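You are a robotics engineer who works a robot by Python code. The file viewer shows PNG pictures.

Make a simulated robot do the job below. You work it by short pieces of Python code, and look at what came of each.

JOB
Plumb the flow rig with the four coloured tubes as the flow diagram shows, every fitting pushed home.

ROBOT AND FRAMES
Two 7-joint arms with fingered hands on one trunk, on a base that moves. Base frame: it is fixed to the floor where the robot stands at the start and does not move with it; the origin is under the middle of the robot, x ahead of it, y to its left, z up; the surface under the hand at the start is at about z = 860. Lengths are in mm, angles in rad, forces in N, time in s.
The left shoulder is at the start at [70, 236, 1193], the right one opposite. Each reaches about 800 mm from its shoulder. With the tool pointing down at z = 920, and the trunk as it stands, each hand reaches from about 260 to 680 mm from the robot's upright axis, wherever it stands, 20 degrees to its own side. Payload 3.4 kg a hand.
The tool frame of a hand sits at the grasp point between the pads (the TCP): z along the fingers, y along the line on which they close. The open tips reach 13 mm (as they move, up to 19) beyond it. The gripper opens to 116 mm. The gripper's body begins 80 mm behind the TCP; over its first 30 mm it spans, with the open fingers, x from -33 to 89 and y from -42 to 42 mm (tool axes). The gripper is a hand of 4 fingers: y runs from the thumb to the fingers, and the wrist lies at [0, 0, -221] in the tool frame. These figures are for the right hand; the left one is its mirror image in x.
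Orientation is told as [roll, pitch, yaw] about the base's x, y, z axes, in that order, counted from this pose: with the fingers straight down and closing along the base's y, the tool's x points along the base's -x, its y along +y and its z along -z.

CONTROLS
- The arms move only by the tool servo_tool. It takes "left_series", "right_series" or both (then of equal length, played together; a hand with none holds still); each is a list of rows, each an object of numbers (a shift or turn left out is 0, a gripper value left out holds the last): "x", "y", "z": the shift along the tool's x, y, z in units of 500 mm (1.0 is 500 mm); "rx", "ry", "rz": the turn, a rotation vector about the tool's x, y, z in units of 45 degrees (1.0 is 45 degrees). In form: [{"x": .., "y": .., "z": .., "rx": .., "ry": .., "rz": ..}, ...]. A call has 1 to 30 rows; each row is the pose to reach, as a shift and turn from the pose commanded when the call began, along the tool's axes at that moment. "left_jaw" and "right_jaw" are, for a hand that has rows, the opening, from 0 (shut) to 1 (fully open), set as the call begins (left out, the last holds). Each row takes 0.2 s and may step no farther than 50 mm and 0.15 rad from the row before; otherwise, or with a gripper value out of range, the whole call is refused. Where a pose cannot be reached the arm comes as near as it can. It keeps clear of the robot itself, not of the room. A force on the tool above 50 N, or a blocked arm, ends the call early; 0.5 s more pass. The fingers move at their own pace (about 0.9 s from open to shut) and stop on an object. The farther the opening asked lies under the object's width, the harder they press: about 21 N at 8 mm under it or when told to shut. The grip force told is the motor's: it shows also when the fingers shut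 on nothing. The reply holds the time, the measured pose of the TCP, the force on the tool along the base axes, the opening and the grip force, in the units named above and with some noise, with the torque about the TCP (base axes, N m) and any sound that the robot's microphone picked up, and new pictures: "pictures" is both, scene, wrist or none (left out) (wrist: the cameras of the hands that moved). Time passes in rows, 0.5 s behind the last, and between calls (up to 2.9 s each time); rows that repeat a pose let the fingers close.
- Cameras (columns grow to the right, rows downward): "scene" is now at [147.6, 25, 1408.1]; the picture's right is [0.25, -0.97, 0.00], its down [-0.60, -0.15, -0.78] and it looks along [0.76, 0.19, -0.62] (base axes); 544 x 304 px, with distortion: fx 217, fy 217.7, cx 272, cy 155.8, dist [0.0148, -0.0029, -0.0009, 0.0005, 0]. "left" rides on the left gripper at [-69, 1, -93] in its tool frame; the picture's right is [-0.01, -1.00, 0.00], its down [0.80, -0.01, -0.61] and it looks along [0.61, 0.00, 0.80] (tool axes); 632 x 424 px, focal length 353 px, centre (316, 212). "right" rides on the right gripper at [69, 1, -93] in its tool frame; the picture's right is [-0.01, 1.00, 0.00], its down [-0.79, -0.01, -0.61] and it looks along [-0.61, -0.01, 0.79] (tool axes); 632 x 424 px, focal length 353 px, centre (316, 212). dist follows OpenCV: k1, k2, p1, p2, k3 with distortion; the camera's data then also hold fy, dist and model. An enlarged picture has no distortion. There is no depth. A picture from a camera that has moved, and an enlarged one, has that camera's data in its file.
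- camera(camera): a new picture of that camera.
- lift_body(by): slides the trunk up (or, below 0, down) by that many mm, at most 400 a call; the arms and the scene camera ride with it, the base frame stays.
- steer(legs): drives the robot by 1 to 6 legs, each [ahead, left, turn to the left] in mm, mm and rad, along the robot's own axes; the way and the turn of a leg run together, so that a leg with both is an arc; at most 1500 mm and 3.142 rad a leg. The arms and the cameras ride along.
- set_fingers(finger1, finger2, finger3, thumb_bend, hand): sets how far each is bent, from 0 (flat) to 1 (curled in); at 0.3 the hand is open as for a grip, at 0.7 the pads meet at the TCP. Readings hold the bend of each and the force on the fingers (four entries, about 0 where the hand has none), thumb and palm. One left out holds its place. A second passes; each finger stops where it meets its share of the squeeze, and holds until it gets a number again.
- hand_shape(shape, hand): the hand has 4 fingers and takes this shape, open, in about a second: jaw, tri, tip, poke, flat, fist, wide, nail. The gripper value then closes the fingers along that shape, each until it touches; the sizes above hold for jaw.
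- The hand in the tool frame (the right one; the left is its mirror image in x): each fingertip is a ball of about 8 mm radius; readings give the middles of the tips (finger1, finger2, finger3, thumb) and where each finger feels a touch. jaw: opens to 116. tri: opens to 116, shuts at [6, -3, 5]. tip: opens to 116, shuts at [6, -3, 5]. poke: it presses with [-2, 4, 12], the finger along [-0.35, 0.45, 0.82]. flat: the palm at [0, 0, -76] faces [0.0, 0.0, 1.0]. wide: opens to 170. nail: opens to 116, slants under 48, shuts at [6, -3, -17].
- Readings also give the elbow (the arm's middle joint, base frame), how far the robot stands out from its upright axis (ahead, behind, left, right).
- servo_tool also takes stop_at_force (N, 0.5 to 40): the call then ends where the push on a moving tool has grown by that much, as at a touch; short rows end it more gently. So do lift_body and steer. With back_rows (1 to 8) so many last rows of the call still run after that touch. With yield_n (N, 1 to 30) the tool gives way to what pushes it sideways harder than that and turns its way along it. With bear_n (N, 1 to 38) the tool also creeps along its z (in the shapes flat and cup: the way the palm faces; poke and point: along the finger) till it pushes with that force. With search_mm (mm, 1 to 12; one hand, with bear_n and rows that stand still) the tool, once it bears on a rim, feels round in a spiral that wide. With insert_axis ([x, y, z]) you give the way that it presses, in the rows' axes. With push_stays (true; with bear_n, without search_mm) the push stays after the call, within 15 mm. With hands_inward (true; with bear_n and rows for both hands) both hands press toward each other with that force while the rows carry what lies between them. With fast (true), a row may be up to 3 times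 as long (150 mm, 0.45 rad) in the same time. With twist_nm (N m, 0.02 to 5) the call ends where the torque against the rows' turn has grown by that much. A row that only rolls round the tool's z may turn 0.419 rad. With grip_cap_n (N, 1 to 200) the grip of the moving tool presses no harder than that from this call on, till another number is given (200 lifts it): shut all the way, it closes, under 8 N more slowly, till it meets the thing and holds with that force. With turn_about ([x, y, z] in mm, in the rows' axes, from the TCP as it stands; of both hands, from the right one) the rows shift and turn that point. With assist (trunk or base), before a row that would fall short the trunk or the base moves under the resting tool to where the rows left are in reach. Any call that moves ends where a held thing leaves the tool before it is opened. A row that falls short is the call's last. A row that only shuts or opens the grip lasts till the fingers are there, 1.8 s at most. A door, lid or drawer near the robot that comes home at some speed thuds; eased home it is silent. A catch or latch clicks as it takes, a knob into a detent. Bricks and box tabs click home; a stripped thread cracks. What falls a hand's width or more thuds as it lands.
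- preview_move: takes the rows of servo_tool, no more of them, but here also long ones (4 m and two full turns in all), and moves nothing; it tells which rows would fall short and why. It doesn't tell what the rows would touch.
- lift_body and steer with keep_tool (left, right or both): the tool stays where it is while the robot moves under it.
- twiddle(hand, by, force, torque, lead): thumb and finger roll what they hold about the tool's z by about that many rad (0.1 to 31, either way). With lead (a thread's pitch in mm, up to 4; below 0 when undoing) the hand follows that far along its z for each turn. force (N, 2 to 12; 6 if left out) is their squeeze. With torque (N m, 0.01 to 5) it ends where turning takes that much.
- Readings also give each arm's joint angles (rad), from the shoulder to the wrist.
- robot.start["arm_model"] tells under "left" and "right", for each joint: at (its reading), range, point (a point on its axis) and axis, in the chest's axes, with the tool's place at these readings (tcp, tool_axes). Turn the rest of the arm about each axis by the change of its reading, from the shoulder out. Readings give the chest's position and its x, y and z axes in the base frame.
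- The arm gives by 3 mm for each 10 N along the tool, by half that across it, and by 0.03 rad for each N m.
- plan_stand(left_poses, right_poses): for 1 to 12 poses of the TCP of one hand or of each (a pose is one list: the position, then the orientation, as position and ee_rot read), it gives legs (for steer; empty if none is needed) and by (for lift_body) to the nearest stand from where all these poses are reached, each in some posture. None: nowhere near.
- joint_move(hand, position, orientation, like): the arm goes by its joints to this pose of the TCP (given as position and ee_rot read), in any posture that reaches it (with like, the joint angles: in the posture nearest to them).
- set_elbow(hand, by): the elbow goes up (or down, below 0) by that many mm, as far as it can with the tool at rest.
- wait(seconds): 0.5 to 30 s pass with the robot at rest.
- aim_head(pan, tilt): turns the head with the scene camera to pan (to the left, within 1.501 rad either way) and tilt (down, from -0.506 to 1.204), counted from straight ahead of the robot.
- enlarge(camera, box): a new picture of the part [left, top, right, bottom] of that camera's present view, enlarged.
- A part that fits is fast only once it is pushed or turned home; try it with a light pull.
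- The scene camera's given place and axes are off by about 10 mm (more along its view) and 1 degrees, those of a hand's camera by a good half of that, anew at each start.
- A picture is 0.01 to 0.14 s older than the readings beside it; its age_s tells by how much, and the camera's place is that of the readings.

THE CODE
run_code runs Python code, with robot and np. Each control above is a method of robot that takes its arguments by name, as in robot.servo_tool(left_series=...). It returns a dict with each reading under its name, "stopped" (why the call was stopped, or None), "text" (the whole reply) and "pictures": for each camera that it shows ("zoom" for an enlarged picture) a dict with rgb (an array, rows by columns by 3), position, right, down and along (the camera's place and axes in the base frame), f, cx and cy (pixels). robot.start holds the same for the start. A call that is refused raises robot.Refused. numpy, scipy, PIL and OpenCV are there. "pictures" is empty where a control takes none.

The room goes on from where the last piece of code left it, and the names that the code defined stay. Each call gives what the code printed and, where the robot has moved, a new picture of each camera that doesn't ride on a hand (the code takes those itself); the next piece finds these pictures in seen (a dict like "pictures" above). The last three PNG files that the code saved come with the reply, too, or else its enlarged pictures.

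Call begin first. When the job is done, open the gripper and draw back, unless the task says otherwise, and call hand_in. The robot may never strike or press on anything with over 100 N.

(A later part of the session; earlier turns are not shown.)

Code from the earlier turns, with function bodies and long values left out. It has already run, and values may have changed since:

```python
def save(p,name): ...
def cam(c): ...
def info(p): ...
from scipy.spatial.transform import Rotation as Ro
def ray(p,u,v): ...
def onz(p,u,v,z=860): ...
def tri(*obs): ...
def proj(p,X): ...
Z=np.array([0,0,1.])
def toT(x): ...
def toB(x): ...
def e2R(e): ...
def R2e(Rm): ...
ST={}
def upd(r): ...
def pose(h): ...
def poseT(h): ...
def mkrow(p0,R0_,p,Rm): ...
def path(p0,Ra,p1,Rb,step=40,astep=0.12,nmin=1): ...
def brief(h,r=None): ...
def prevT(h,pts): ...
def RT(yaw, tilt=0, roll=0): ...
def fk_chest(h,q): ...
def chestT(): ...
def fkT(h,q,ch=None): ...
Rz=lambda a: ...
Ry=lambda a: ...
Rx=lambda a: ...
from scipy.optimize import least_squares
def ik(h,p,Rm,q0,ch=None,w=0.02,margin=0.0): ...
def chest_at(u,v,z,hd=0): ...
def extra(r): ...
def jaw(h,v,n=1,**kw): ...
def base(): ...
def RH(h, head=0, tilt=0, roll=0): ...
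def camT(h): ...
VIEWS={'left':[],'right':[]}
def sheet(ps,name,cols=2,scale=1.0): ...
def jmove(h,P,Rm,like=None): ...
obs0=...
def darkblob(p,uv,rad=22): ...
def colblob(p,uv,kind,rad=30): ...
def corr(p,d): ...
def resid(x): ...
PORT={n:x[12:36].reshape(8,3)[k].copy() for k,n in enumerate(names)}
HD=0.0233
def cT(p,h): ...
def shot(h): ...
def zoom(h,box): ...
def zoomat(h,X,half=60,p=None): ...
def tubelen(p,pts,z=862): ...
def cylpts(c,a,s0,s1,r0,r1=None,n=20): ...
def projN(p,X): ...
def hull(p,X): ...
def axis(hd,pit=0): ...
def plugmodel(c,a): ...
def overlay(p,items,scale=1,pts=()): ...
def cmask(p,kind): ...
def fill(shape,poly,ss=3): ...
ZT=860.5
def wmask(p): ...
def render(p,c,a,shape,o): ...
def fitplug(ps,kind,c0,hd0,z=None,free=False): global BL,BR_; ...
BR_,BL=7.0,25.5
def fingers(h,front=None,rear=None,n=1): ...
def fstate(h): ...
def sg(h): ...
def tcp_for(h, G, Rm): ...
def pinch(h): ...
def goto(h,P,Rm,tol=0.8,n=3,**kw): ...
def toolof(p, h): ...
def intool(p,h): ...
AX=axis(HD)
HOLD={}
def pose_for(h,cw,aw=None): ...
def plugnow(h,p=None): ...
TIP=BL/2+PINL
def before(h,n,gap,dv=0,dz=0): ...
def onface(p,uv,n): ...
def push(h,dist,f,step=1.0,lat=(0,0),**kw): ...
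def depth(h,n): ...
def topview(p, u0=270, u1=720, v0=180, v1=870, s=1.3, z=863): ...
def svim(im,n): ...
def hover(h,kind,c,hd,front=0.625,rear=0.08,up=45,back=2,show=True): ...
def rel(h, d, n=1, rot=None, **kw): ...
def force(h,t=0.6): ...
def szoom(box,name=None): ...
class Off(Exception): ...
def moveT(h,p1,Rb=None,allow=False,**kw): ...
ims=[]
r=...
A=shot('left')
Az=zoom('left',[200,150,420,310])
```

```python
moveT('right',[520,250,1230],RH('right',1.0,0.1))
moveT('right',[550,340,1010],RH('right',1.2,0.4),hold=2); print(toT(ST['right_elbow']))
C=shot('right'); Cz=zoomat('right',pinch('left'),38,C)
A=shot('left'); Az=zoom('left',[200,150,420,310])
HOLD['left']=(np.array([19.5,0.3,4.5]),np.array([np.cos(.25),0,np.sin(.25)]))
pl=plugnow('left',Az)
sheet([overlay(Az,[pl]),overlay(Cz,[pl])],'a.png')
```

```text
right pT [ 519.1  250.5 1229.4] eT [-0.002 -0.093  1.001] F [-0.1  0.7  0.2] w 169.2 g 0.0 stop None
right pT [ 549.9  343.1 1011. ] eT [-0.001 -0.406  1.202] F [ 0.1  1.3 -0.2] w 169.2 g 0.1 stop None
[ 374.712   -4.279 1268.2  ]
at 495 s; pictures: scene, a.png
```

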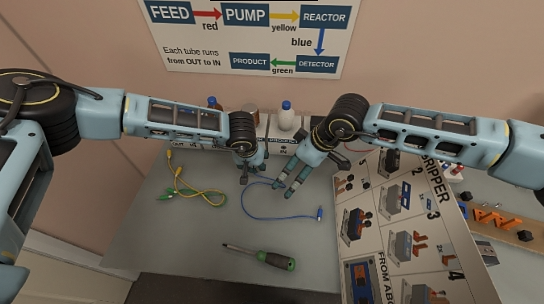

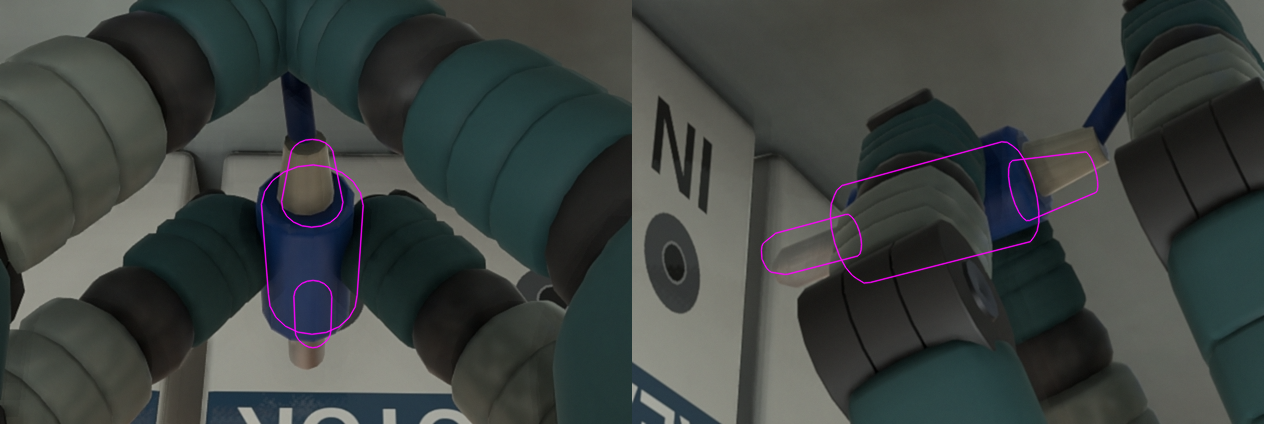

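```python
t,e1=tri((Az,306,351),(Cz,160,262)); k,e2=tri((Az,305,142),(Cz,468,143))
pt,Rt=toolof(Az,'left')
print(Rt.T@(t-pt),Rt.T@(k-pt),e1,e2,np.linalg.norm(t-k))
a=(t-k)/np.linalg.norm(t-k); print(Rt.T@a)
def hold_from(h,p,tipuv,coluv,L=46.5,zp=4.5):
    q=intool(p,h); o,d1=ray(q,*tipuv); _,d2=ray(q,*coluv)
    def f(s):
        t=o+d1*s[0];k=o+d2*s[1]; a=t-k; xx=19*sg(h); zz=k[2]+a[2]*(xx-k[0])/a[0]
        return [np.linalg.norm(a)-L,zz-zp]
    s=least_squares(f,[150,120]).x; t=o+d1*s[0];k=o+d2*s[1]; a=(t-k)/L
    return t-a*(TIP-3),a
for zp in (3.5,4.5,5.5,6.5): print(zp,hold_from('left',Az,(306,351),(305,142),zp=zp))
HOLD['left']=(Rt.T@(t-pt)-Rt.T@a*(TIP-3),Rt.T@a); print(HOLD['left'])
pl=plugnow('left',Az)
sheet([overlay(Az,[pl]),overlay(Cz,[pl],pts=[PORT['REA_IN']])],'a.png')
```

```text
[41.42   1.691  6.262] [-4.658  1.51   0.738] [1.1, 1.1] [1.0, 1.0] 46.40778371269357
[0.993 0.004 0.119]
3.5 (array([19.364,  1.324,  3.541]), array([0.994, 0.003, 0.113]))
4.5 (array([20.335,  1.35 ,  4.639]), array([0.995, 0.003, 0.103]))
5.5 (array([21.288,  1.377,  5.717]), array([0.996, 0.003, 0.094]))
6.5 (array([22.225,  1.403,  6.776]), array([0.996, 0.003, 0.085]))
(array([17.839,  1.598,  3.435]), array([0.993, 0.004, 0.119]))
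at 495 s; pictures: a.png
```

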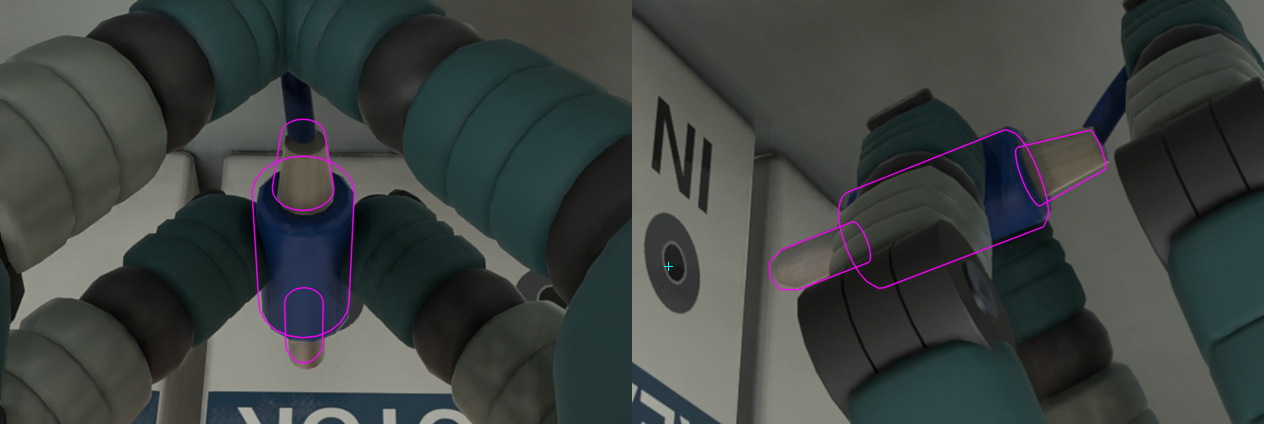

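```python
HOLD['left']=(np.array([19.6,1.3,3.8]),np.array([0.994,0.003,0.112]))
def pose_for(h,cw,aw=None):
    aw=AX if aw is None else aw
    ct,at=HOLD[h]; at=at/np.linalg.norm(at); Rn=RH(h,np.arctan2(aw[1],aw[0]))
    an=Rn@at; v=np.cross(an,aw); s=np.linalg.norm(v)
    Rm=(Ro.from_rotvec(v/s*np.arcsin(s)).as_matrix() if s>1e-6 else np.eye(3))@Rn
    return cw-Rm@ct,Rm
goto('left',*before('left','REA_OUT',25),step=10)
goto('left',*before('left','REA_OUT',6),step=5); print(ST['left_joint angles'])
moveT('right',[570,335,1000],RH('right',1.05,0.4),hold=2)
def look2(h,n,other=True,half=30,name='a.png',ov=True):
    o='right' if h=='left' else 'left'
    Az=zoomat(h,PORT[n]-AX*14,62); out=[Az]
    if other: out.append(zoomat(o,PORT[n]-AX*14,36))
    pl=plugnow(h,Az)
    sheet([overlay(p,[pl] if ov else [],pts=[PORT[n]]) for p in out],name)
    return out
Az,Cz=look2('left','REA_OUT')
```

```text
left pT [620.4 473.8 908.2] eT [-0.002  0.112 -3.116] F [ 0.9 -0.1  0. ] w 0.2 g 21.3 stop None
left pT [640.5 474.3 907.6] eT [-0.001  0.107 -3.113] F [-0.2 -0.3  0.5] w 0.2 g 21.0 stop None
[1.482, 0.311, -1.967, 1.145, -1.564, 1.084, 2.468]
right pT [570.3 334.  999.7] eT [ 0.004 -0.404  1.045] F [-0.9 -0.2  0. ] w 169.2 g 0.0 stop None
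at 502 s; pictures: scene, a.png
```

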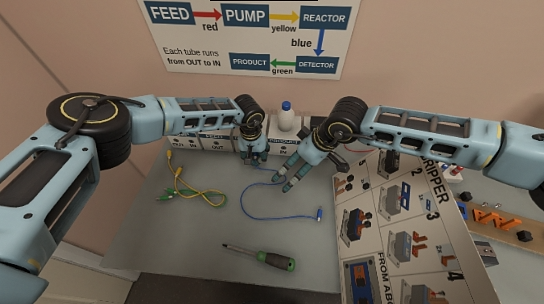

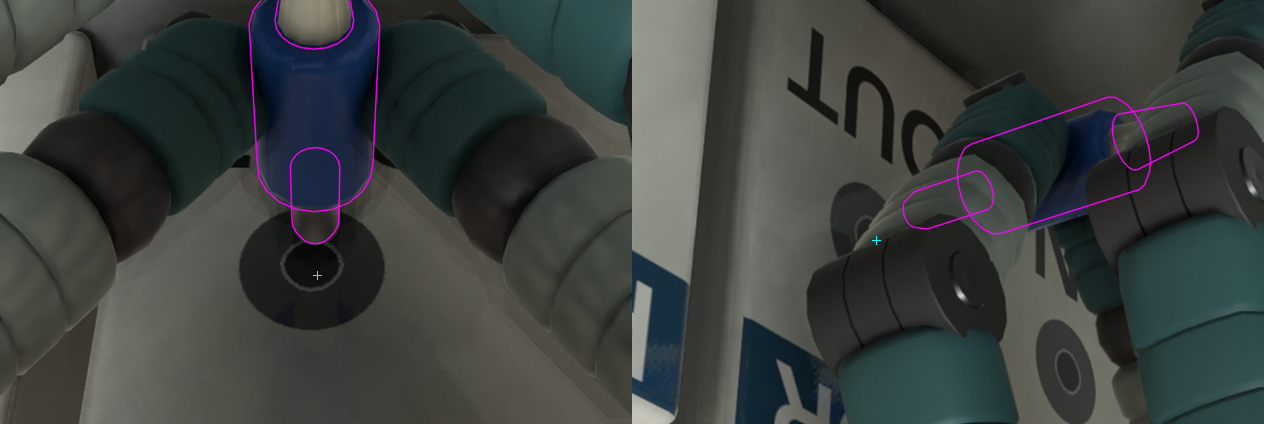

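```python
def port_err(h,p,uv,n):
    X=onface(p,uv,n); cN,aN=plugnow(h,p); t=cN+aN*TIP
    d=X-t; LAT=np.cross([0,0,1],AX)
    print('  gap %.1f, port is lat %+.1f up %+.1f from the pin'%(d@AX,d@LAT,d[2])); return d@AX,d@LAT,d[2]
g,dl,dz=port_err('left',Az,(312,267),'REA_OUT')
LAT=np.cross([0,0,1],AX)
r=rel('left',LAT*dl+Z*dz+AX*2,2); r=rel('left',[0,0,0],2)
Az=zoomat('left',PORT['REA_OUT']-AX*14,62); ims=[Az]
r=rel('left',AX*9,9,stop_at_force=6); brief('left',r); depth('left','REA_OUT'); print(force('left'),ST['left_finger forces'])
ims.append(zoomat('left',PORT['REA_OUT']-AX*14,62))
sheet([overlay(p,[plugnow('left',p)]) for p in ims],'a.png')
```

```text
gap 5.8, port is lat -0.4 up +1.2 from the pin
left pT [649.8 474.3 906.8] eT [-0.003  0.104 -3.119] F [-2.7  0.1  0.2] w 0.2 g 21.2 stop None
  tip depth 4.5 lat -0.2 up -0.9
[-3.37 -0.3  -0.1 ] [0.0, 19.3, 18.8, 0.0, 0.0, 0.0]
at 506 s; pictures: scene, a.png
```

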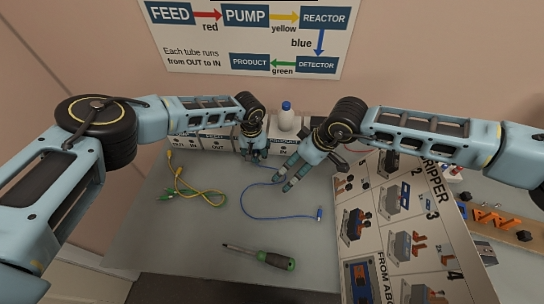

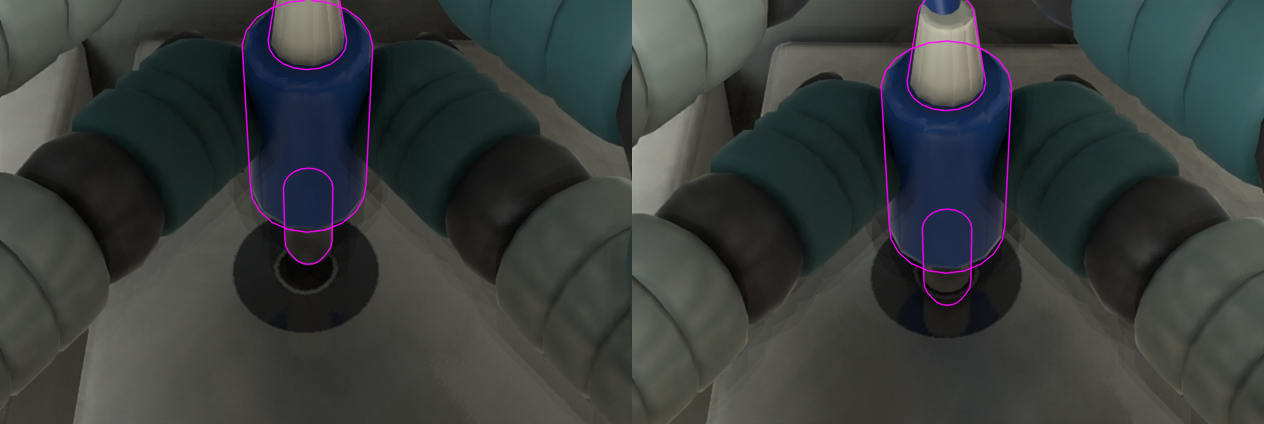

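```python
def sounds(r):
    for l in r['text'].split('\n'):
        if any(w in l.lower() for w in('sound','click','thud','heard','microph')): print('  SOUND',l)
for k in range(7):
    r=rel('left',AX*2,2,stop_at_force=8); sounds(r); F=force('left'); d=depth('left','REA_OUT'); print('   ',F,ST['left_finger forces'][1:3],r['stopped'])
    if r['stopped'] or F[0]<-13: break
Az=zoomat('left',PORT['REA_OUT']-AX*14,62); Cz=zoomat('right',PORT['REA_OUT']-AX*14,36)
sheet([overlay(p,[plugnow('left',Az)]) for p in (Az,Cz)],'a.png')
```

```text
tip depth 6.2 lat -1.5 up 0.3
    [-2.568 -0.38   0.   ] [18.9, 19.1] None
  tip depth 7.8 lat -1.5 up 0.2
    [-4.915  0.215 -0.1  ] [19.3, 19.1] None
  tip depth 9.2 lat -1.3 up 0.3
    [-6.539 -0.073 -0.1  ] [19.0, 19.3] None
  tip depth 9.9 lat 0.1 up -0.1
    [-9.309 -0.981  0.1  ] [19.4, 18.9] None
  tip depth 10.8 lat 0.2 up 0.7
    [-13.303   0.85   -1.   ] [19.0, 19.6] None
at 513 s; pictures: scene, a.png
```

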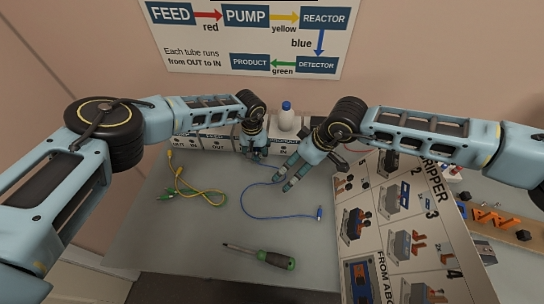

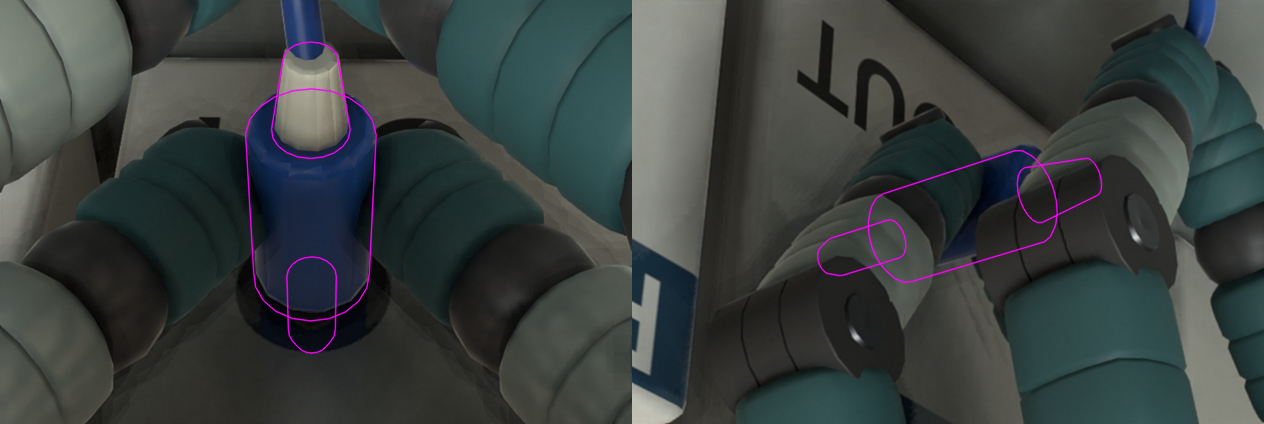

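```python
for k in range(6):
    r=rel('left',AX*1.5,2,stop_at_force=8); sounds(r); F=force('left'); d=depth('left','REA_OUT'); print('   ',F,ST['left_finger forces'][1:3],r['stopped'])
    if r['stopped'] or F[0]<-22: break
Az=zoomat('left',PORT['REA_OUT']-AX*14,62); Cz=zoomat('right',PORT['REA_OUT']-AX*14,36)
sheet([overlay(p,[plugnow('left',Az)]) for p in (Az,Cz)],'a.png')
```

```text
tip depth 12.6 lat 0.3 up 1.5
    [-10.366  -0.577  -0.3  ] [19.4, 19.5] None
  tip depth 15.3 lat -0.6 up 0.2
    [-11.584  -0.792  -1.1  ] [19.8, 19.3] None
  tip depth 15.5 lat -0.8 up 0.1
    [-15.148  -0.413  -0.7  ] [19.3, 20.0] None
  tip depth 15.7 lat -0.9 up -0.1
    [-18.004   0.831  -0.4  ] [19.3, 20.6] None
  tip depth 16.1 lat -1.7 up -0.1
    [-20.877   0.643  -0.2  ] [19.6, 21.2] None
  tip depth 15.3 lat -1.9 up -0.3
    [-22.773  -0.751   0.1  ] [20.0, 20.9] None
at 521 s; pictures: scene, a.png
```

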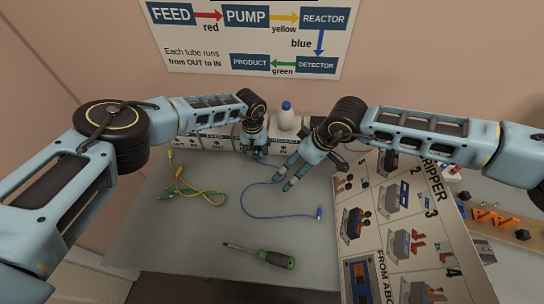

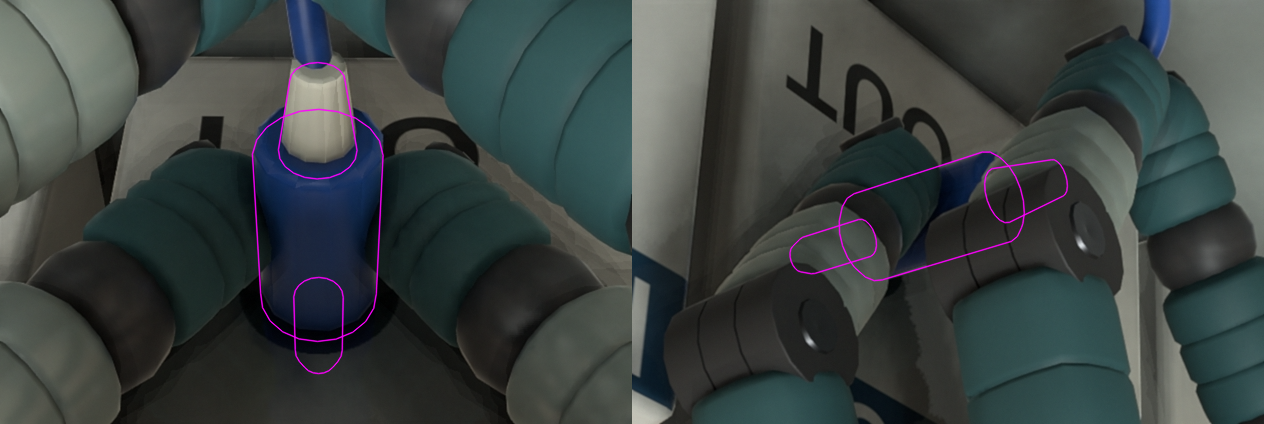

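```python
def ease(h,n,target=0.0):
    for k in range(5):
        F=force(h); f=-(F@AX)
        if abs(f-target)<1.0: break
        rel(h,-AX*np.clip((f-target)/2.6,-5,5),2)
    print('  eased',F); depth(h,n)
ease('left','REA_OUT',0)
ease('left','REA_OUT',-3)
ease('left','REA_OUT',0)
jaw('left',0.22,n=4)
rel('left',-AX*6+Z*35,7,stop_at_force=4); brief('left')
moveT('left',[560,600,1050],RH('left',-0.1))
Cz=zoomat('right',PORT['REA_OUT']-AX*14,36)
home=lambda n:(PORT[n]-AX*BL/2,AX)
sheet([Cz,overlay(Cz,[home('REA_OUT')],pts=[PORT['REA_IN']])],'a.png')
```

```text
eased [ 0.998 -1.745  0.5  ]
  tip depth 15.3 lat -0.9 up -0.9
  eased [ 3.922 -1.425 -1.2  ]
  tip depth 15.1 lat -0.8 up -0.9
  eased [ 0.745 -2.405 -0.2  ]
  tip depth 15.4 lat -0.8 up -0.9
left pT [660.1 474.6 905.9] eT [-0.002  0.108 -3.116] F [0.5 0.  0.4] w 26.0 g 0.0 stop None
left pT [653.8 473.1 943.3] eT [-0.002  0.108 -3.114] F [-0.3 -0.6  0.2] w 25.9 g 0.1 stop None
left pT [ 558.8  600.  1048.6] eT [0.002 0.006 3.045] F [ 0.2  0.5 -0.8] w 25.9 g 0.1 stop None
at 534 s; pictures: scene, a.png
```

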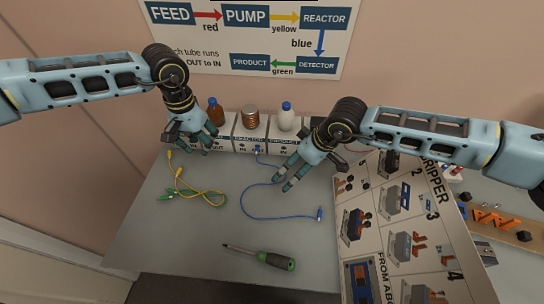

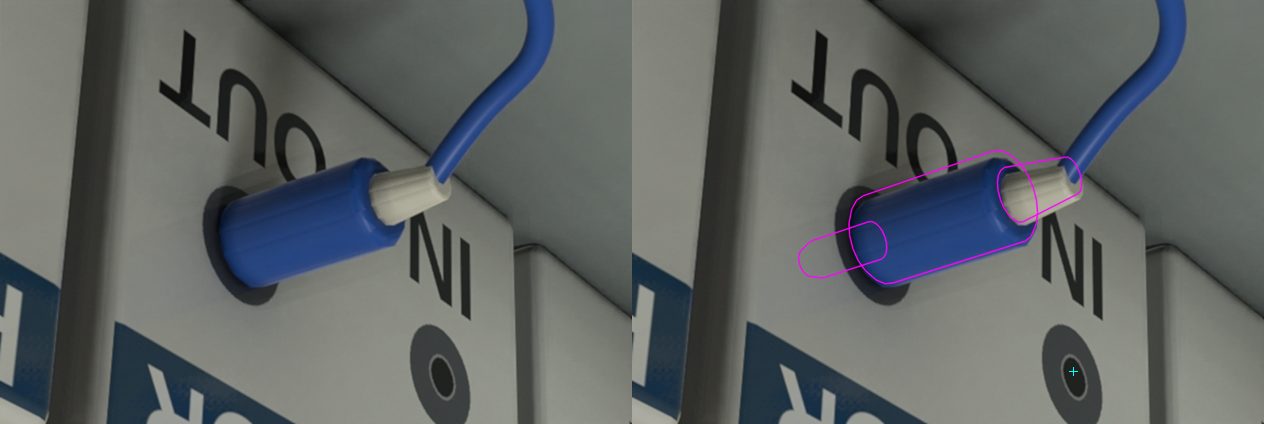

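```python
EZ=dict(o=np.array([202,210,860.]),a=np.array([420,0,0.]),b=np.array([0,-150,262.]))
def ezdist(pts):
    best=1e9
    for A_,B_ in ((pts[1],pts[3]),(pts[3],pts[5])):
        for t in np.linspace(0,1,15):
            X=A_+(B_-A_)*t-EZ['o']; s=np.clip(X@EZ['a']/(EZ['a']@EZ['a']),0,1); w=np.clip(X@EZ['b']/(EZ['b']@EZ['b']),0,1)
            best=min(best,np.linalg.norm(X-s*EZ['a']-w*EZ['b']))
    return round(best)
def clear(h='right'): return ezdist(fkT(h,ST[h+'_joint angles'])[2])
print(clear())
moveT('right',[500,320,1020],RH('right',0.3,0.0))
upd(robot.lift_body(by=50)); base(); print(clear())
B=shot('right'); c0=np.array([470,280,867.])
moveT('right',[450,300,980],RH('right',0.1,0.0),hold=1); print(clear(),ST['right_joint angles'])
B=shot('right'); svim(topview(B,400,700,200,560,1.8,z=867),'b.png')
```

```text
125
right pT [ 500.4  321.8 1020.2] eT [-0.004  0.003  0.3  ] F [-0.3  0.4  0.5] w 169.2 g 0.1 stop None
base [ 70.3 363. ] -0.001 chest z 1334.3
216
right pT [448.7 300.4 978.4] eT [ 0.001 -0.006  0.102] F [ 0.5 -0.4  0.8] w 169.2 g 0.2 stop None
157 [1.489, 0.51, -1.909, 1.936, -1.791, 1.244, 2.946]
at 539 s; pictures: scene, b.png
```

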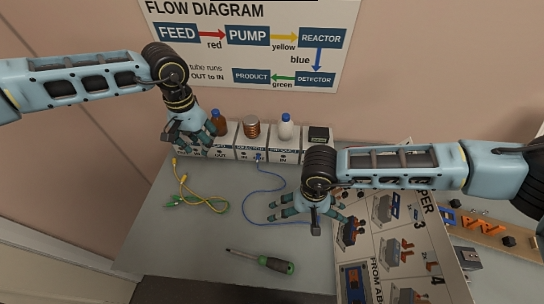

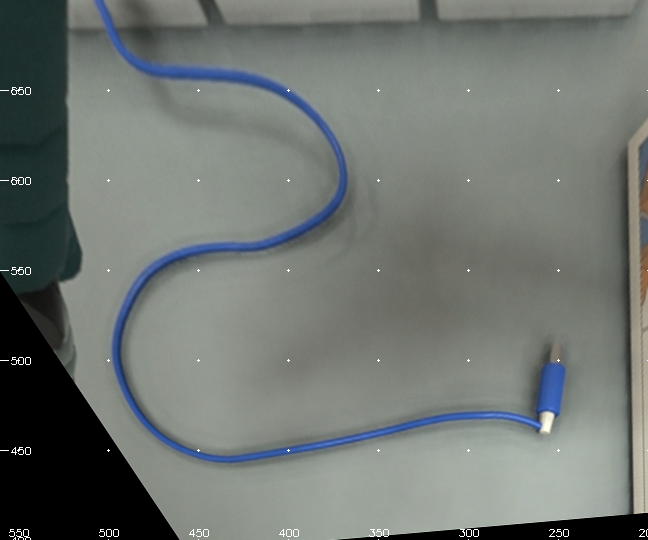

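```python
c,hd,sc=fitplug([B],'blue',[485,254],-0.13); print(c,hd,sc)
q0=ST['right_joint angles']
for bu,bv,bz in ((70,363,1334),(20,363,1334),(20,450,1334),(60,470,1334),(40,420,1380)):
    out=[]
    for P,Rm in ((tcp_for('right',[485,254,869],RH('right',hd)),RH('right',hd)),(tcp_for('right',PORT['DET_IN']-AX*14,RH('right',HD)),RH('right',HD))):
        q,e,ea,pts=ik('right',P,Rm,q0,chest_at(bu,bv,bz),w=0.01); out.append((np.round(q,2),round(e,1),ezdist(pts)))
    print(bu,bv,bz,out)
```

```text
[481.913 254.242 867.5  ] -0.15195437164406997 0.838
70 363 1334 [(array([ 1.18,  0.56, -1.87,  1.69, -1.99,  1.14,  3.  ]), np.float64(0.0), 71), (array([ 1.24,  0.07, -1.73,  0.49, -1.57,  1.2 ,  2.  ]), np.float64(0.1), 137)]
20 363 1334 [(array([ 1.28,  0.45, -1.95,  1.48, -1.81,  1.06,  2.86]), np.float64(0.0), 90), (array([ 1.24, -0.07, -1.72,  0.2 , -1.52,  1.16,  1.84]), np.float64(27.3), 155)]
20 450 1334 [(array([ 1.31,  0.68, -1.99,  1.57, -1.8 ,  1.  ,  2.72]), np.float64(0.0), 108), (array([ 1.23,  0.07, -1.56,  0.2 , -1.64,  1.19,  1.69]), np.float64(21.0), 160)]
60 470 1334 [(array([ 1.33,  0.81, -2.05,  1.75, -1.9 ,  0.98,  2.8 ]), np.float64(0.0), 109), (array([ 1.25,  0.27, -1.71,  0.52, -1.54,  1.19,  1.81]), np.float64(0.0), 159)]
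40 420 1380 [(array([ 1.21,  0.57, -2.02,  1.49, -1.88,  0.93,  2.82]), np.float64(0.0), 116), (array([ 1.14,  0.02, -1.55,  0.2 , -1.68,  1.11,  1.75]), np.float64(21.5), 159)]
at 539 s; pictures: none, as the robot has not moved
```

```python
upd(robot.hand_shape(shape='jaw',hand='right')); jaw('right',0.2,n=4)
r=upd(robot.steer(legs=[[5,105,0]])); base()
moveT('right',[465,290,960],RH('right',-0.05)); print(clear(),ST['right_joint angles'])
c,hd=hover('right','blue',c,hd,front=None,up=25); print(clear())
```

```text
right pT [448.8 300.4 978.6] eT [ 0.    -0.006  0.101] F [0.1 0.2 0.1] w 22.4 g 0.0 stop None
base [ 72.3 466.3] 0.0 chest z 1334.1
right pT [465.7 289.7 956.8] eT [ 0.002  0.005 -0.048] F [ 0.1 -0.3 -1.7] w 22.4 g 0.0 stop None
155 [1.475, 0.862, -1.981, 1.991, -1.84, 1.159, 2.817]
right pT [464.4 255.8 899.4] eT [ 0.002 -0.001 -0.152] F [-0.  -0.4 -0.3] w 22.4 g 0.0 stop None
plug [481.969 254.157 867.5  ] -0.136 0.873 [1.353, 0.895, -2.019, 1.887, -1.937, 1.037, 2.85]
116
at 546 s; pictures: scene, a.png
```

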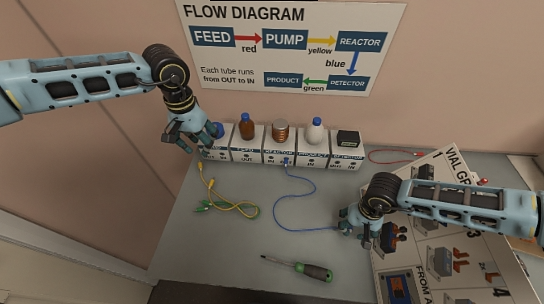

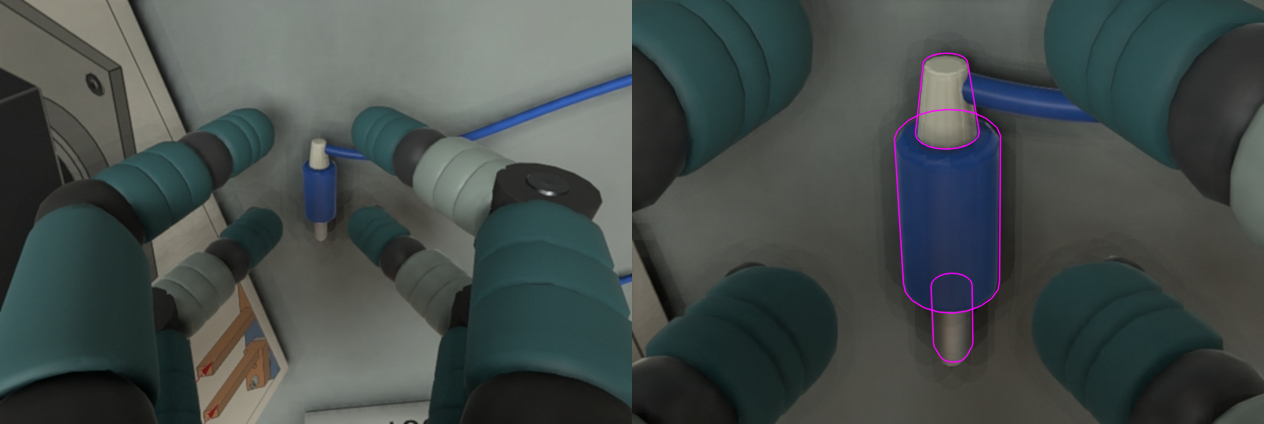

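```python
ZB={'left':[200,150,420,310],'right':[205,135,425,295]}
def grab(h,kind,c,hd,back=0.5,bear=3,lift=12,tilt=0,zc=ZT+7):
    Rm=RH(h,hd,tilt); G=np.array([c[0],c[1],0])-back*axis(hd); G[2]=869.8
    goto(h,tcp_for(h,G+[0,0,8],Rm),Rm,step=10)
    r=rel(h,[0,0,-10],5,stop_at_force=2.5); brief(h,r)
    A0=zoom(h,ZB[h])
    r=upd(robot.servo_tool(**{h+'_series':[dict(z=0)]*8,h+'_jaw':0.0},bear_n=bear)); brief(h,r); print(ST[h+'_fingertips'],ST[h+'_finger forces'])
    A1=zoom(h,ZB[h])
    r=rel(h,[0,0,lift],4); brief(h,r); upd(robot.wait(seconds=1)); print(ST[h+'_fingertips'],ST[h+'_finger forces'])
    A2=zoom(h,ZB[h])
    return A0,A1,A2
G3=grab('right','blue',c,hd)
upd(robot.wait(seconds=6)); A3=zoom('right',ZB['right']); print(ST['right_fingertips'],ST['right_finger forces'])
sheet(list(G3)+[A3],'a.png')
```

```text
right pT [461.5 256.6 883.7] eT [-0.008  0.001 -0.137] F [-0.2  0.4  0.5] w 22.4 g 0.1 stop None
right pT [460.8 256.7 875.8] eT [-0.008  0.001 -0.137] F [ 0.7 -0.5  1.2] w 22.4 g 0.1 stop None
right pT [460.7 256.2 873.2] eT [-0.005 -0.001 -0.134] F [-0.7  0.3  2.8] w 1.9 g 21.1 stop None
[[19.1, 6.0, 4.0], [-19.1, 12.4, 5.0], [-19.1, -9.6, 4.5], [19.0, -4.4, 3.1]] [0.1, 20.7, 19.9, 0.0, 0.1, 0.0]
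right pT [460.9 256.6 885. ] eT [-0.005 -0.001 -0.134] F [-0.1  0.5 -0.1] w 1.9 g 21.3 stop None
[[19.1, 6.0, 4.0], [-19.1, 12.4, 5.0], [-19.1, -9.6, 4.5], [19.0, -4.4, 3.1]] [0.0, 19.2, 18.5, 0.0, 0.0, 0.0]
[[19.1, 6.0, 4.0], [-19.1, 12.4, 5.0], [-19.1, -9.6, 4.5], [19.0, -4.4, 3.1]] [0.0, 19.3, 18.5, 0.1, 0.0, 0.0]
at 560 s; pictures: scene, a.png
```

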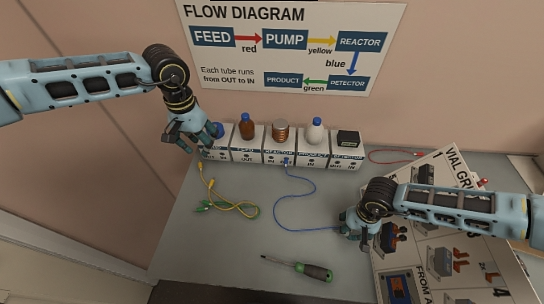

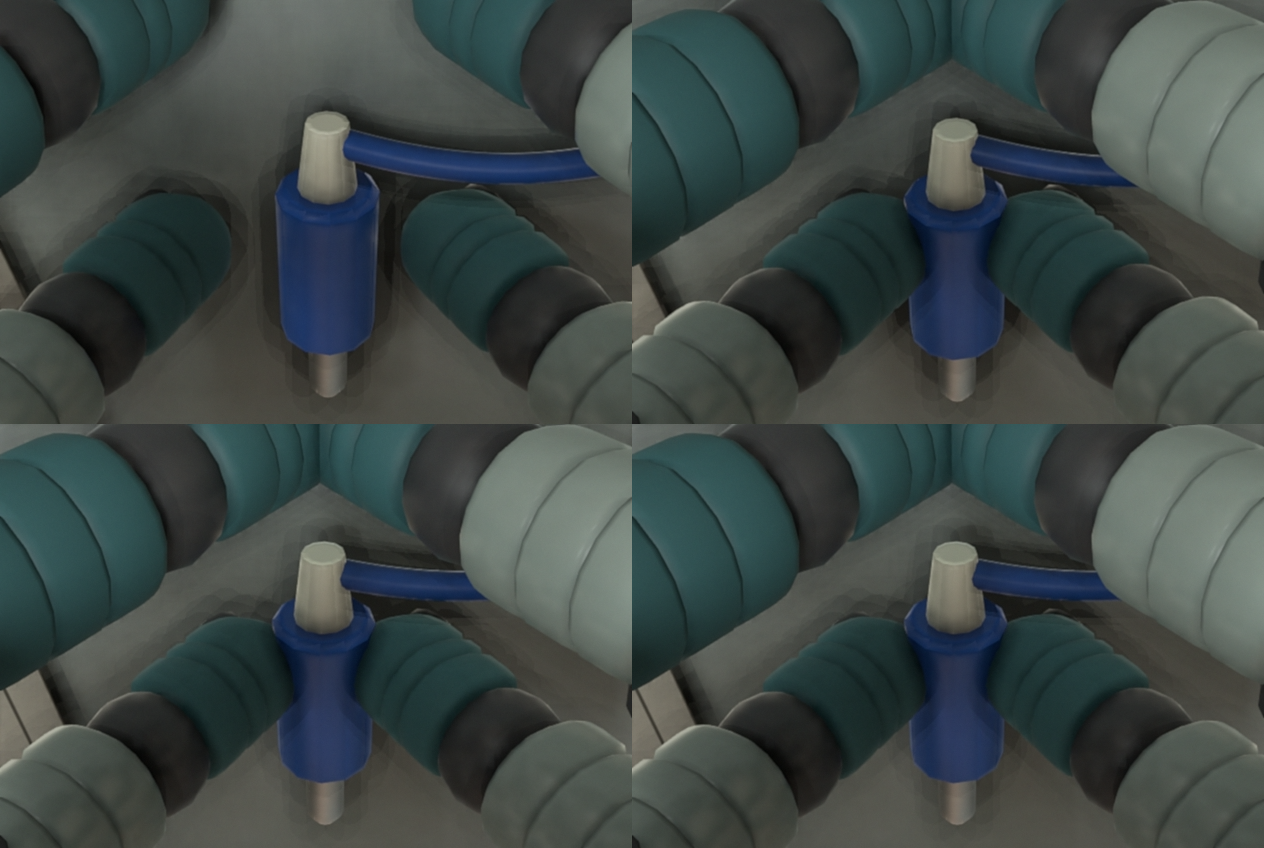

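```python
for zp in (4.5,5.7,7): print(zp,hold_from('right',A3,(327,385),(322,127),zp=zp))
HOLD['right']=hold_from('right',A3,(327,385),(322,127),zp=5.7)
moveT('right',[500,262,925],RH('right',-0.05),step=12,stop_at_force=4)
goto('right',*before('right','DET_IN',30,dv=0),step=12,stop_at_force=4); print(clear(),ST['right_joint angles'])
goto('right',*before('right','DET_IN',7),step=5,stop_at_force=4)
Az=zoomat('right',PORT['DET_IN']-AX*20,75)
sheet([shot('right'),overlay(Az,[plugnow('right',Az)],pts=[PORT['DET_IN']])],'a.png')
```

```text
4.5 (array([-19.112,   0.083,   4.499]), array([-1.   ,  0.005, -0.006]))
5.7 (array([-20.074,   0.078,   5.679]), array([-1.   ,  0.005, -0.02 ]))
7 (array([-21.09 ,   0.073,   6.927]), array([-0.999,  0.005, -0.035]))
right pT [499.1 260.9 925.4] eT [ 0.     0.004 -0.053] F [-0.4  0.  -0.1] w 1.9 g 21.5 stop None
right pT [619.9 234.  911.8] eT [0.002 0.018 0.017] F [ 0.1 -1.5 -0.2] w 1.9 g 20.9 stop None
134 [1.316, 0.578, -1.829, 1.126, -1.59, 1.131, 2.133]
right pT [642.6 234.6 913.6] eT [-0.004  0.021  0.025] F [-0.4 -1.1 -0.4] w 1.9 g 21.0 stop None
at 571 s; pictures: scene, a.png
```

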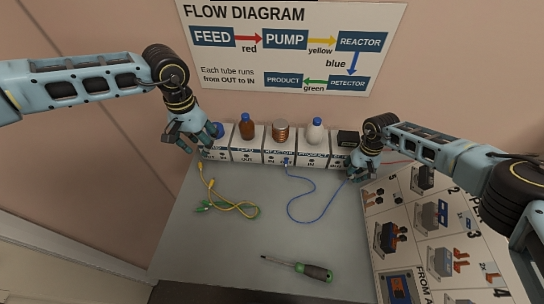

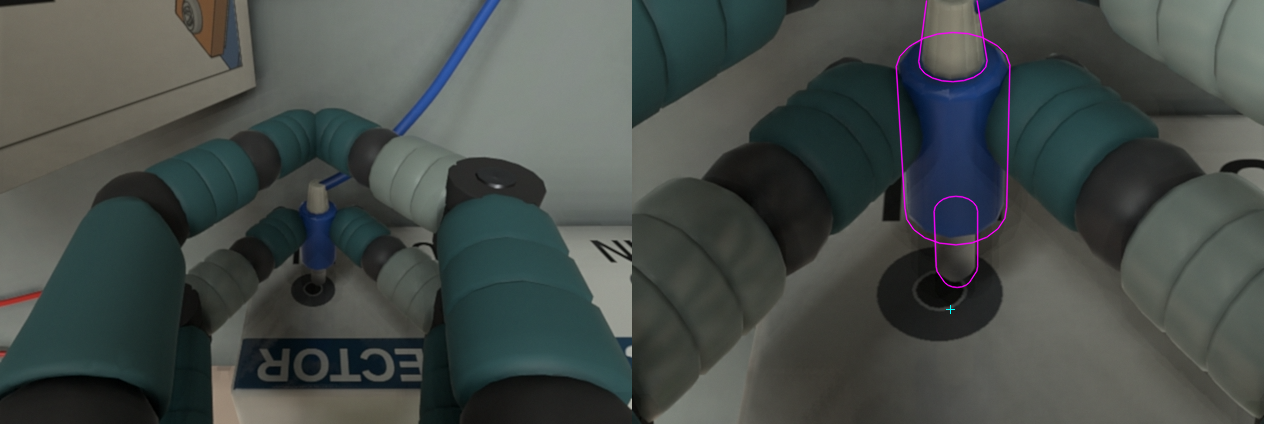

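```python
from scipy.ndimage import map_coordinates, gaussian_filter
def ringfit(p,X0,R=9.0,fixdepth=False,freeR=False,excl=None):
    g=gaussian_filter(np.asarray(p['rgb']).astype(float).mean(-1),0.8); g=np.log(g+8)
    X=np.array(X0,float); th=np.linspace(0,2*np.pi,72,endpoint=False)
    D=np.outer(np.cos(th),LAT)+np.outer(np.sin(th),Z)
    if excl is not None: D=D[~((np.sin(th)<0)&(np.abs(np.cos(th))<excl))]
    for span in (2.2,1.2,0.8):
        rr=np.linspace(R-span,R+span,41); E=[];Dk=[]
        for d in D:
            q=projN(p,X+np.outer(rr,d))-0.5
            if q.min()<1 or q[:,0].max()>g.shape[1]-2 or q[:,1].max()>g.shape[0]-2: continue
            v=map_coordinates(g,[q[:,1],q[:,0]],order=1); dv=np.gradient(v); i=np.argmax(dv[2:-2])+2
            if v[min(i+6,40)]-v[max(i-6,0)]<0.06: continue
            w=np.clip(dv[max(i-4,0):i+5],0,None)**2; E.append((w@q[max(i-4,0):i+5])/w.sum()+0.5)
        E=np.array(E)
        rays=p['along']+np.outer((E[:,0]-p['cx'])/p['f'],p['right'])+np.outer((E[:,1]-p['cy'])/p['f'],p['down'])
        def f(v):
            C=X0+AX*(0 if (fixdepth or freeR) else v[0])+LAT*v[1]+Z*v[2]; Rr=R+(v[0] if freeR else 0)
            t=((C-p['position'])@AX)/(rays@AX); P=p['position']+rays*t[:,None]
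            return np.linalg.norm(P-C,axis=1)-Rr
        d0=X-X0; s=least_squares(f,[d0@AX,d0@LAT,d0[2]],loss='cauchy',f_scale=0.12)
        X=X0+AX*(0 if (fixdepth or freeR) else s.x[0])+LAT*s.x[1]+Z*s.x[2]
    return X,(R+s.x[0] if freeR else R),int((np.abs(s.fun)<0.2).sum()),len(E)
Rs=[]
for hh,i in (('right',1),('right',2),('left',2),('left',3),('left',4)):
    p=cT(VIEWS[hh][i],hh)
    for n in obs0[(hh,i)]:
        X,Rr,k,m=ringfit(p,PORT[n],freeR=True); Rs.append(Rr)
print(np.round(Rs,2),np.median(Rs))
X0=onface(Az,(308,292),'DET_IN')
X,Rr,k,m=ringfit(Az,X0,excl=0.6); print(X-PORT['DET_IN'],k,m)
X2,Rr,k,m=ringfit(Az,X0,excl=0.6,freeR=True); print(X2-PORT['DET_IN'],Rr,k,m)
cN,aN=plugnow('right',Az); print(X-(cN+aN*TIP))
```

```text
[8.81 8.8  8.86 8.83 8.9  8.88 8.86 8.85 8.84 8.98 8.88 9.   8.97 8.93 8.86 9.06 9.   9.06 8.98 8.82 8.71 8.87 9.02 9.05] 8.879900149527908
[-7.313 -1.677  2.938] 57 57
[ 0.039 -1.689 -3.533] 9.593105927293049 57 57
[ 0.644 -2.527  1.51 ]
at 571 s; pictures: none, as the robot has not moved
```

```python
p=ims[0]; X0=onface(p,(306,271),'REA_OUT')
X,Rr,k,m=ringfit(p,X0,R=9.4,excl=0.8,freeR=True); cN,aN=plugnow('left',p); print(X-PORT['REA_OUT'],Rr,k,m,X-(cN+aN*TIP))
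for R_ in (9.5,9.55,9.6):
    X,Rr,k,m=ringfit(p,X0,R=R_,excl=0.8); print('L',R_,X-(cN+aN*TIP))
X0=onface(Az,(308,292),'DET_IN'); cN,aN=plugnow('right',Az)
for R_ in (9.5,9.55,9.6):
    X,Rr,k,m=ringfit(Az,X0,R=R_,excl=0.6); print('R',R_,X-(cN+aN*TIP),X-PORT['DET_IN'])
```

```text
[ 0.031 -1.332 -1.238] 9.514288445998897 51 51 [ 4.128 -0.255 -0.586]
L 9.5 [ 3.927 -0.257 -0.45 ]
L 9.55 [ 4.64  -0.251 -0.932]
L 9.6 [ 5.352 -0.246 -1.414]
R 9.5 [ 6.828 -2.537 -3.934] [-1.129 -1.686 -2.505]
R 9.55 [ 7.452 -2.538 -4.482] [-0.506 -1.687 -3.053]
R 9.6 [ 8.073 -2.539 -5.029] [ 0.115 -1.688 -3.601]
at 571 s; pictures: none, as the robot has not moved
```

```python
def findport(h,n,p):
    # coarse search of the dark ring near the expected place, then fit
    g=np.log(np.asarray(p['rgb']).astype(float).mean(-1)+8); best=None
    th=np.radians(np.linspace(-20,200,30)); D=np.outer(np.cos(th),LAT)+np.outer(np.sin(th),Z)
    for dl in np.arange(-5,5.1,0.5):
        for dz in np.arange(-6,6.1,0.5):
            C=PORT[n]+LAT*dl+Z*dz
            a=projN(p,C+D*8.5)-.5;b=projN(p,C+D*10.5)-.5
            s=np.median(map_coordinates(g,[b[:,1],b[:,0]],order=1,mode='nearest')-map_coordinates(g,[a[:,1],a[:,0]],order=1,mode='nearest'))+np.mean(np.clip(map_coordinates(g,[b[:,1],b[:,0]],order=1,mode='nearest')-map_coordinates(g,[a[:,1],a[:,0]],order=1,mode='nearest'),-.1,.4))
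            if best is None or s>best[0]: best=(s,C)
    X,Rr,k,m=ringfit(p,best[1],R=9.5,excl=0.75)
    return X,k,m
def align(h,n,gap=5.0,it=3,tol=0.45):
    for i in range(it+1):
        p=zoomat(h,PORT[n]-AX*19,70); X,k,m=findport(h,n,p); cN,aN=plugnow(h,p); d=X-(cN+aN*TIP)
        e=np.array([d@AX,d@LAT,d[2]]); print('  port from pin',np.round(e,2),k,m,'vs map',np.round(X-PORT[n],1))
        if k<30 or np.linalg.norm(X-PORT[n])>7: print('poor fit'); break
        if (abs(e[1])<tol and abs(e[2])<tol) or i==it: break
        rel(h,AX*(e[0]-gap)+LAT*e[1]+Z*e[2],3,stop_at_force=4); rel(h,[0,0,0],1)
    svim(overlay(p,[(cN,aN)],pts=[X]),'a.png')
    return e,p
e,p=align('right','DET_IN')
```

```text
port from pin [ 6.54 -2.7  -3.76] 53 53 vs map [-1.4 -1.7 -2.3]
  port from pin [ 4.65  0.8  -0.05] 53 53 vs map [-0.5 -1.6 -3.1]
  port from pin [ 6.02 -0.44  0.62] 53 53 vs map [-0.9 -1.5 -2.2]
  port from pin [ 4.37 -0.49  0.09] 53 53 vs map [-2.  -1.8 -1.7]
at 576 s; pictures: scene, a.png
```

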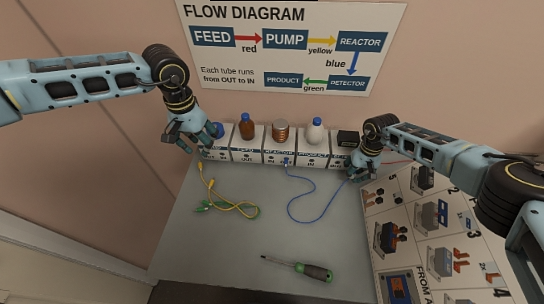

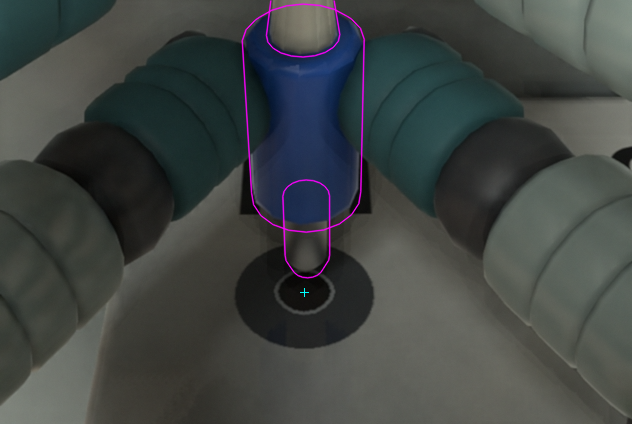

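```python
def insert(h,n,gap,fmax=21):
    p0=poseT(h)[0]
    r=rel(h,AX*(gap+4.5),int(gap+5),stop_at_force=6); F=force(h); tr=lambda:(poseT(h)[0]-p0)@AX-gap
    print('  in %.1f'%tr(),F,ST[h+'_finger forces'][1:3],r['stopped'])
    if r['stopped'] or np.linalg.norm(F)>7: return False
    for k in range(16):
        r=rel(h,AX*(2 if -F@AX<10 else 1.5),2,stop_at_force=8); sounds(r); F=force(h)
        print('  in %.1f'%tr(),np.round(F,1),ST[h+'_finger forces'][1:3],r['stopped'] or '')
        if r['stopped'] or min(ST[h+'_finger forces'][1:3])<5 or np.hypot(F@LAT,F[2])>8: return False
        if -F@AX>fmax: return tr()>12.5
    return False
ok=insert('right','DET_IN',e[0]); print(ok)
p=zoomat('right',PORT['DET_IN']-AX*14,70); svim(overlay(p,[plugnow('right',p)]),'a.png')
```

```text
in -0.7 [-2.487 -0.563  0.6  ] [18.9, 18.6] stopped in row 8 (right hand): the force on the tool changed by as much as was asked; the commanded pose now lies on the row's line, as far along as the tool got
False
at 579 s; pictures: scene, a.png
```

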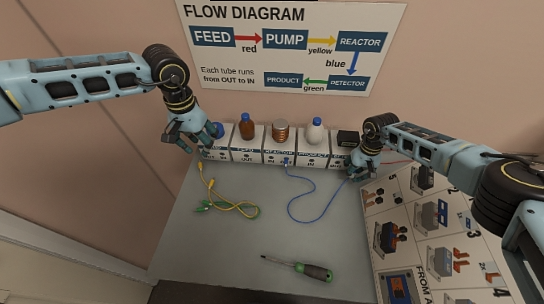

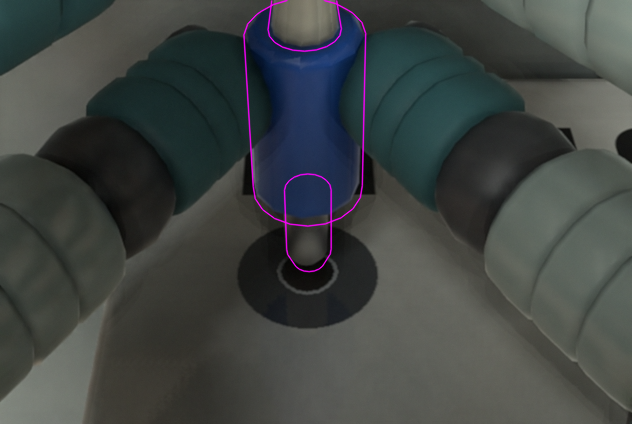

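```python
def relpin(h,n,show=True):
    p=zoomat(h,PORT[n]-AX*14,45); X,k,m=findport(h,n,p); cN,aN=plugnow(h,p); d=X-(cN+aN*TIP)
    e=np.array([d@AX,d@LAT,d[2]]); print('  port from pin',np.round(e,2),k,m)
    return e,p,X
e,p1,X=relpin('right','DET_IN')
rel('right',-AX*3+Z*1.8,3); rel('right',[0,0,0],1)
e,p2,X=relpin('right','DET_IN')
sheet([p1,overlay(p2,[plugnow('right',p2)],pts=[X])],'a.png')
```

```text
port from pin [ 1.47 -0.24  0.18] 53 53
  port from pin [ 3.02  0.72 -1.35] 53 53
at 580 s; pictures: scene, a.png
```

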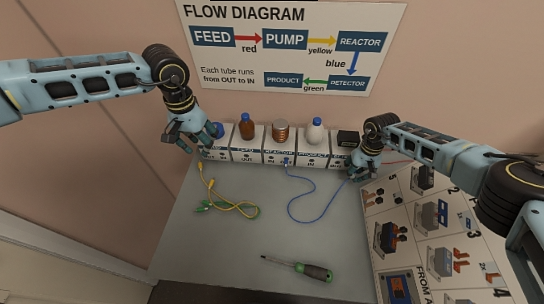

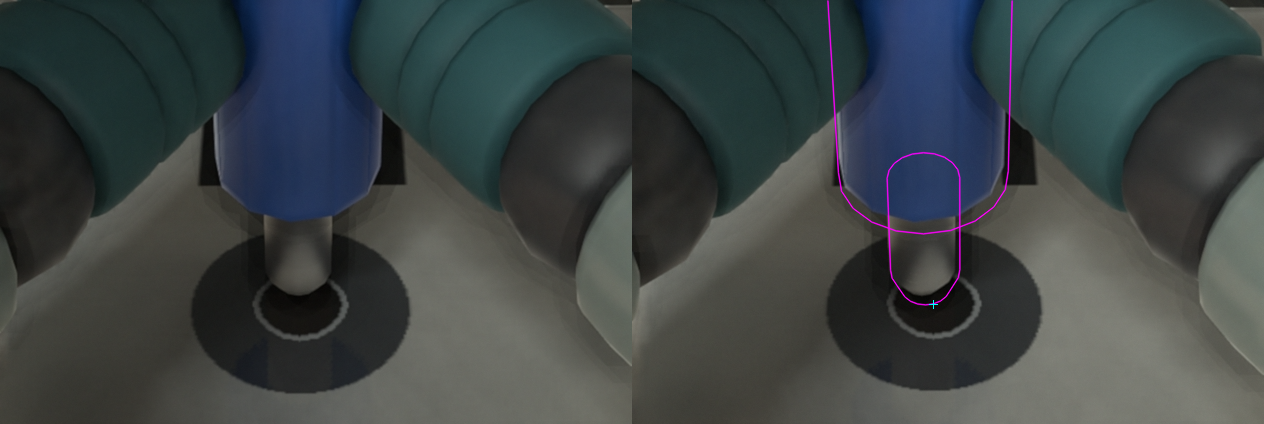

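```python
rel('right',LAT*0.7+Z*0.3,1)
ok=insert('right','DET_IN',2.5); print(ok)
p=zoomat('right',PORT['DET_IN']-AX*14,60); svim(overlay(p,[plugnow('right',p)]),'a.png')
```

```text
in 3.8 [-4.243 -0.8    0.6  ] [18.8, 18.9] None
  in 6.0 [-3.7 -0.5  1. ] [18.7, 19.2] 
  in 5.6 [-3.9 -0.3  0.3] [18.8, 19.2] 
  in 8.5 [-7.8 -1.4  1.5] [18.8, 19.5] 
  in 10.0 [-10.8  -2.    1.5] [18.9, 20.0] 
  in 10.4 [-10.8  -0.8   1.9] [18.7, 20.1] 
  in 12.8 [-10.   -0.9   2. ] [19.2, 19.5] 
  SOUND heard: snap
  in 13.5 [-9.9  0.3  1.6] [19.3, 19.3] 
  in 14.0 [-13.7  -1.3   2.1] [18.9, 20.0] 
  in 15.6 [-16.5  -2.8   3.2] [18.6, 20.5] 
  in 17.2 [-16.6  -1.4   5.1] [18.8, 20.9] 
  in 17.9 [-17.8  -2.6   6.4] [19.4, 21.3] 
  in 24.1 [-9.7 -1.4 12.7] [8.6, 11.7] stopped in row 2 (right hand): the force on the tool changed by as much as was asked; the commanded pose now lies on the row's line, as far along as the tool got
False
at 600 s; pictures: scene, a.png
```

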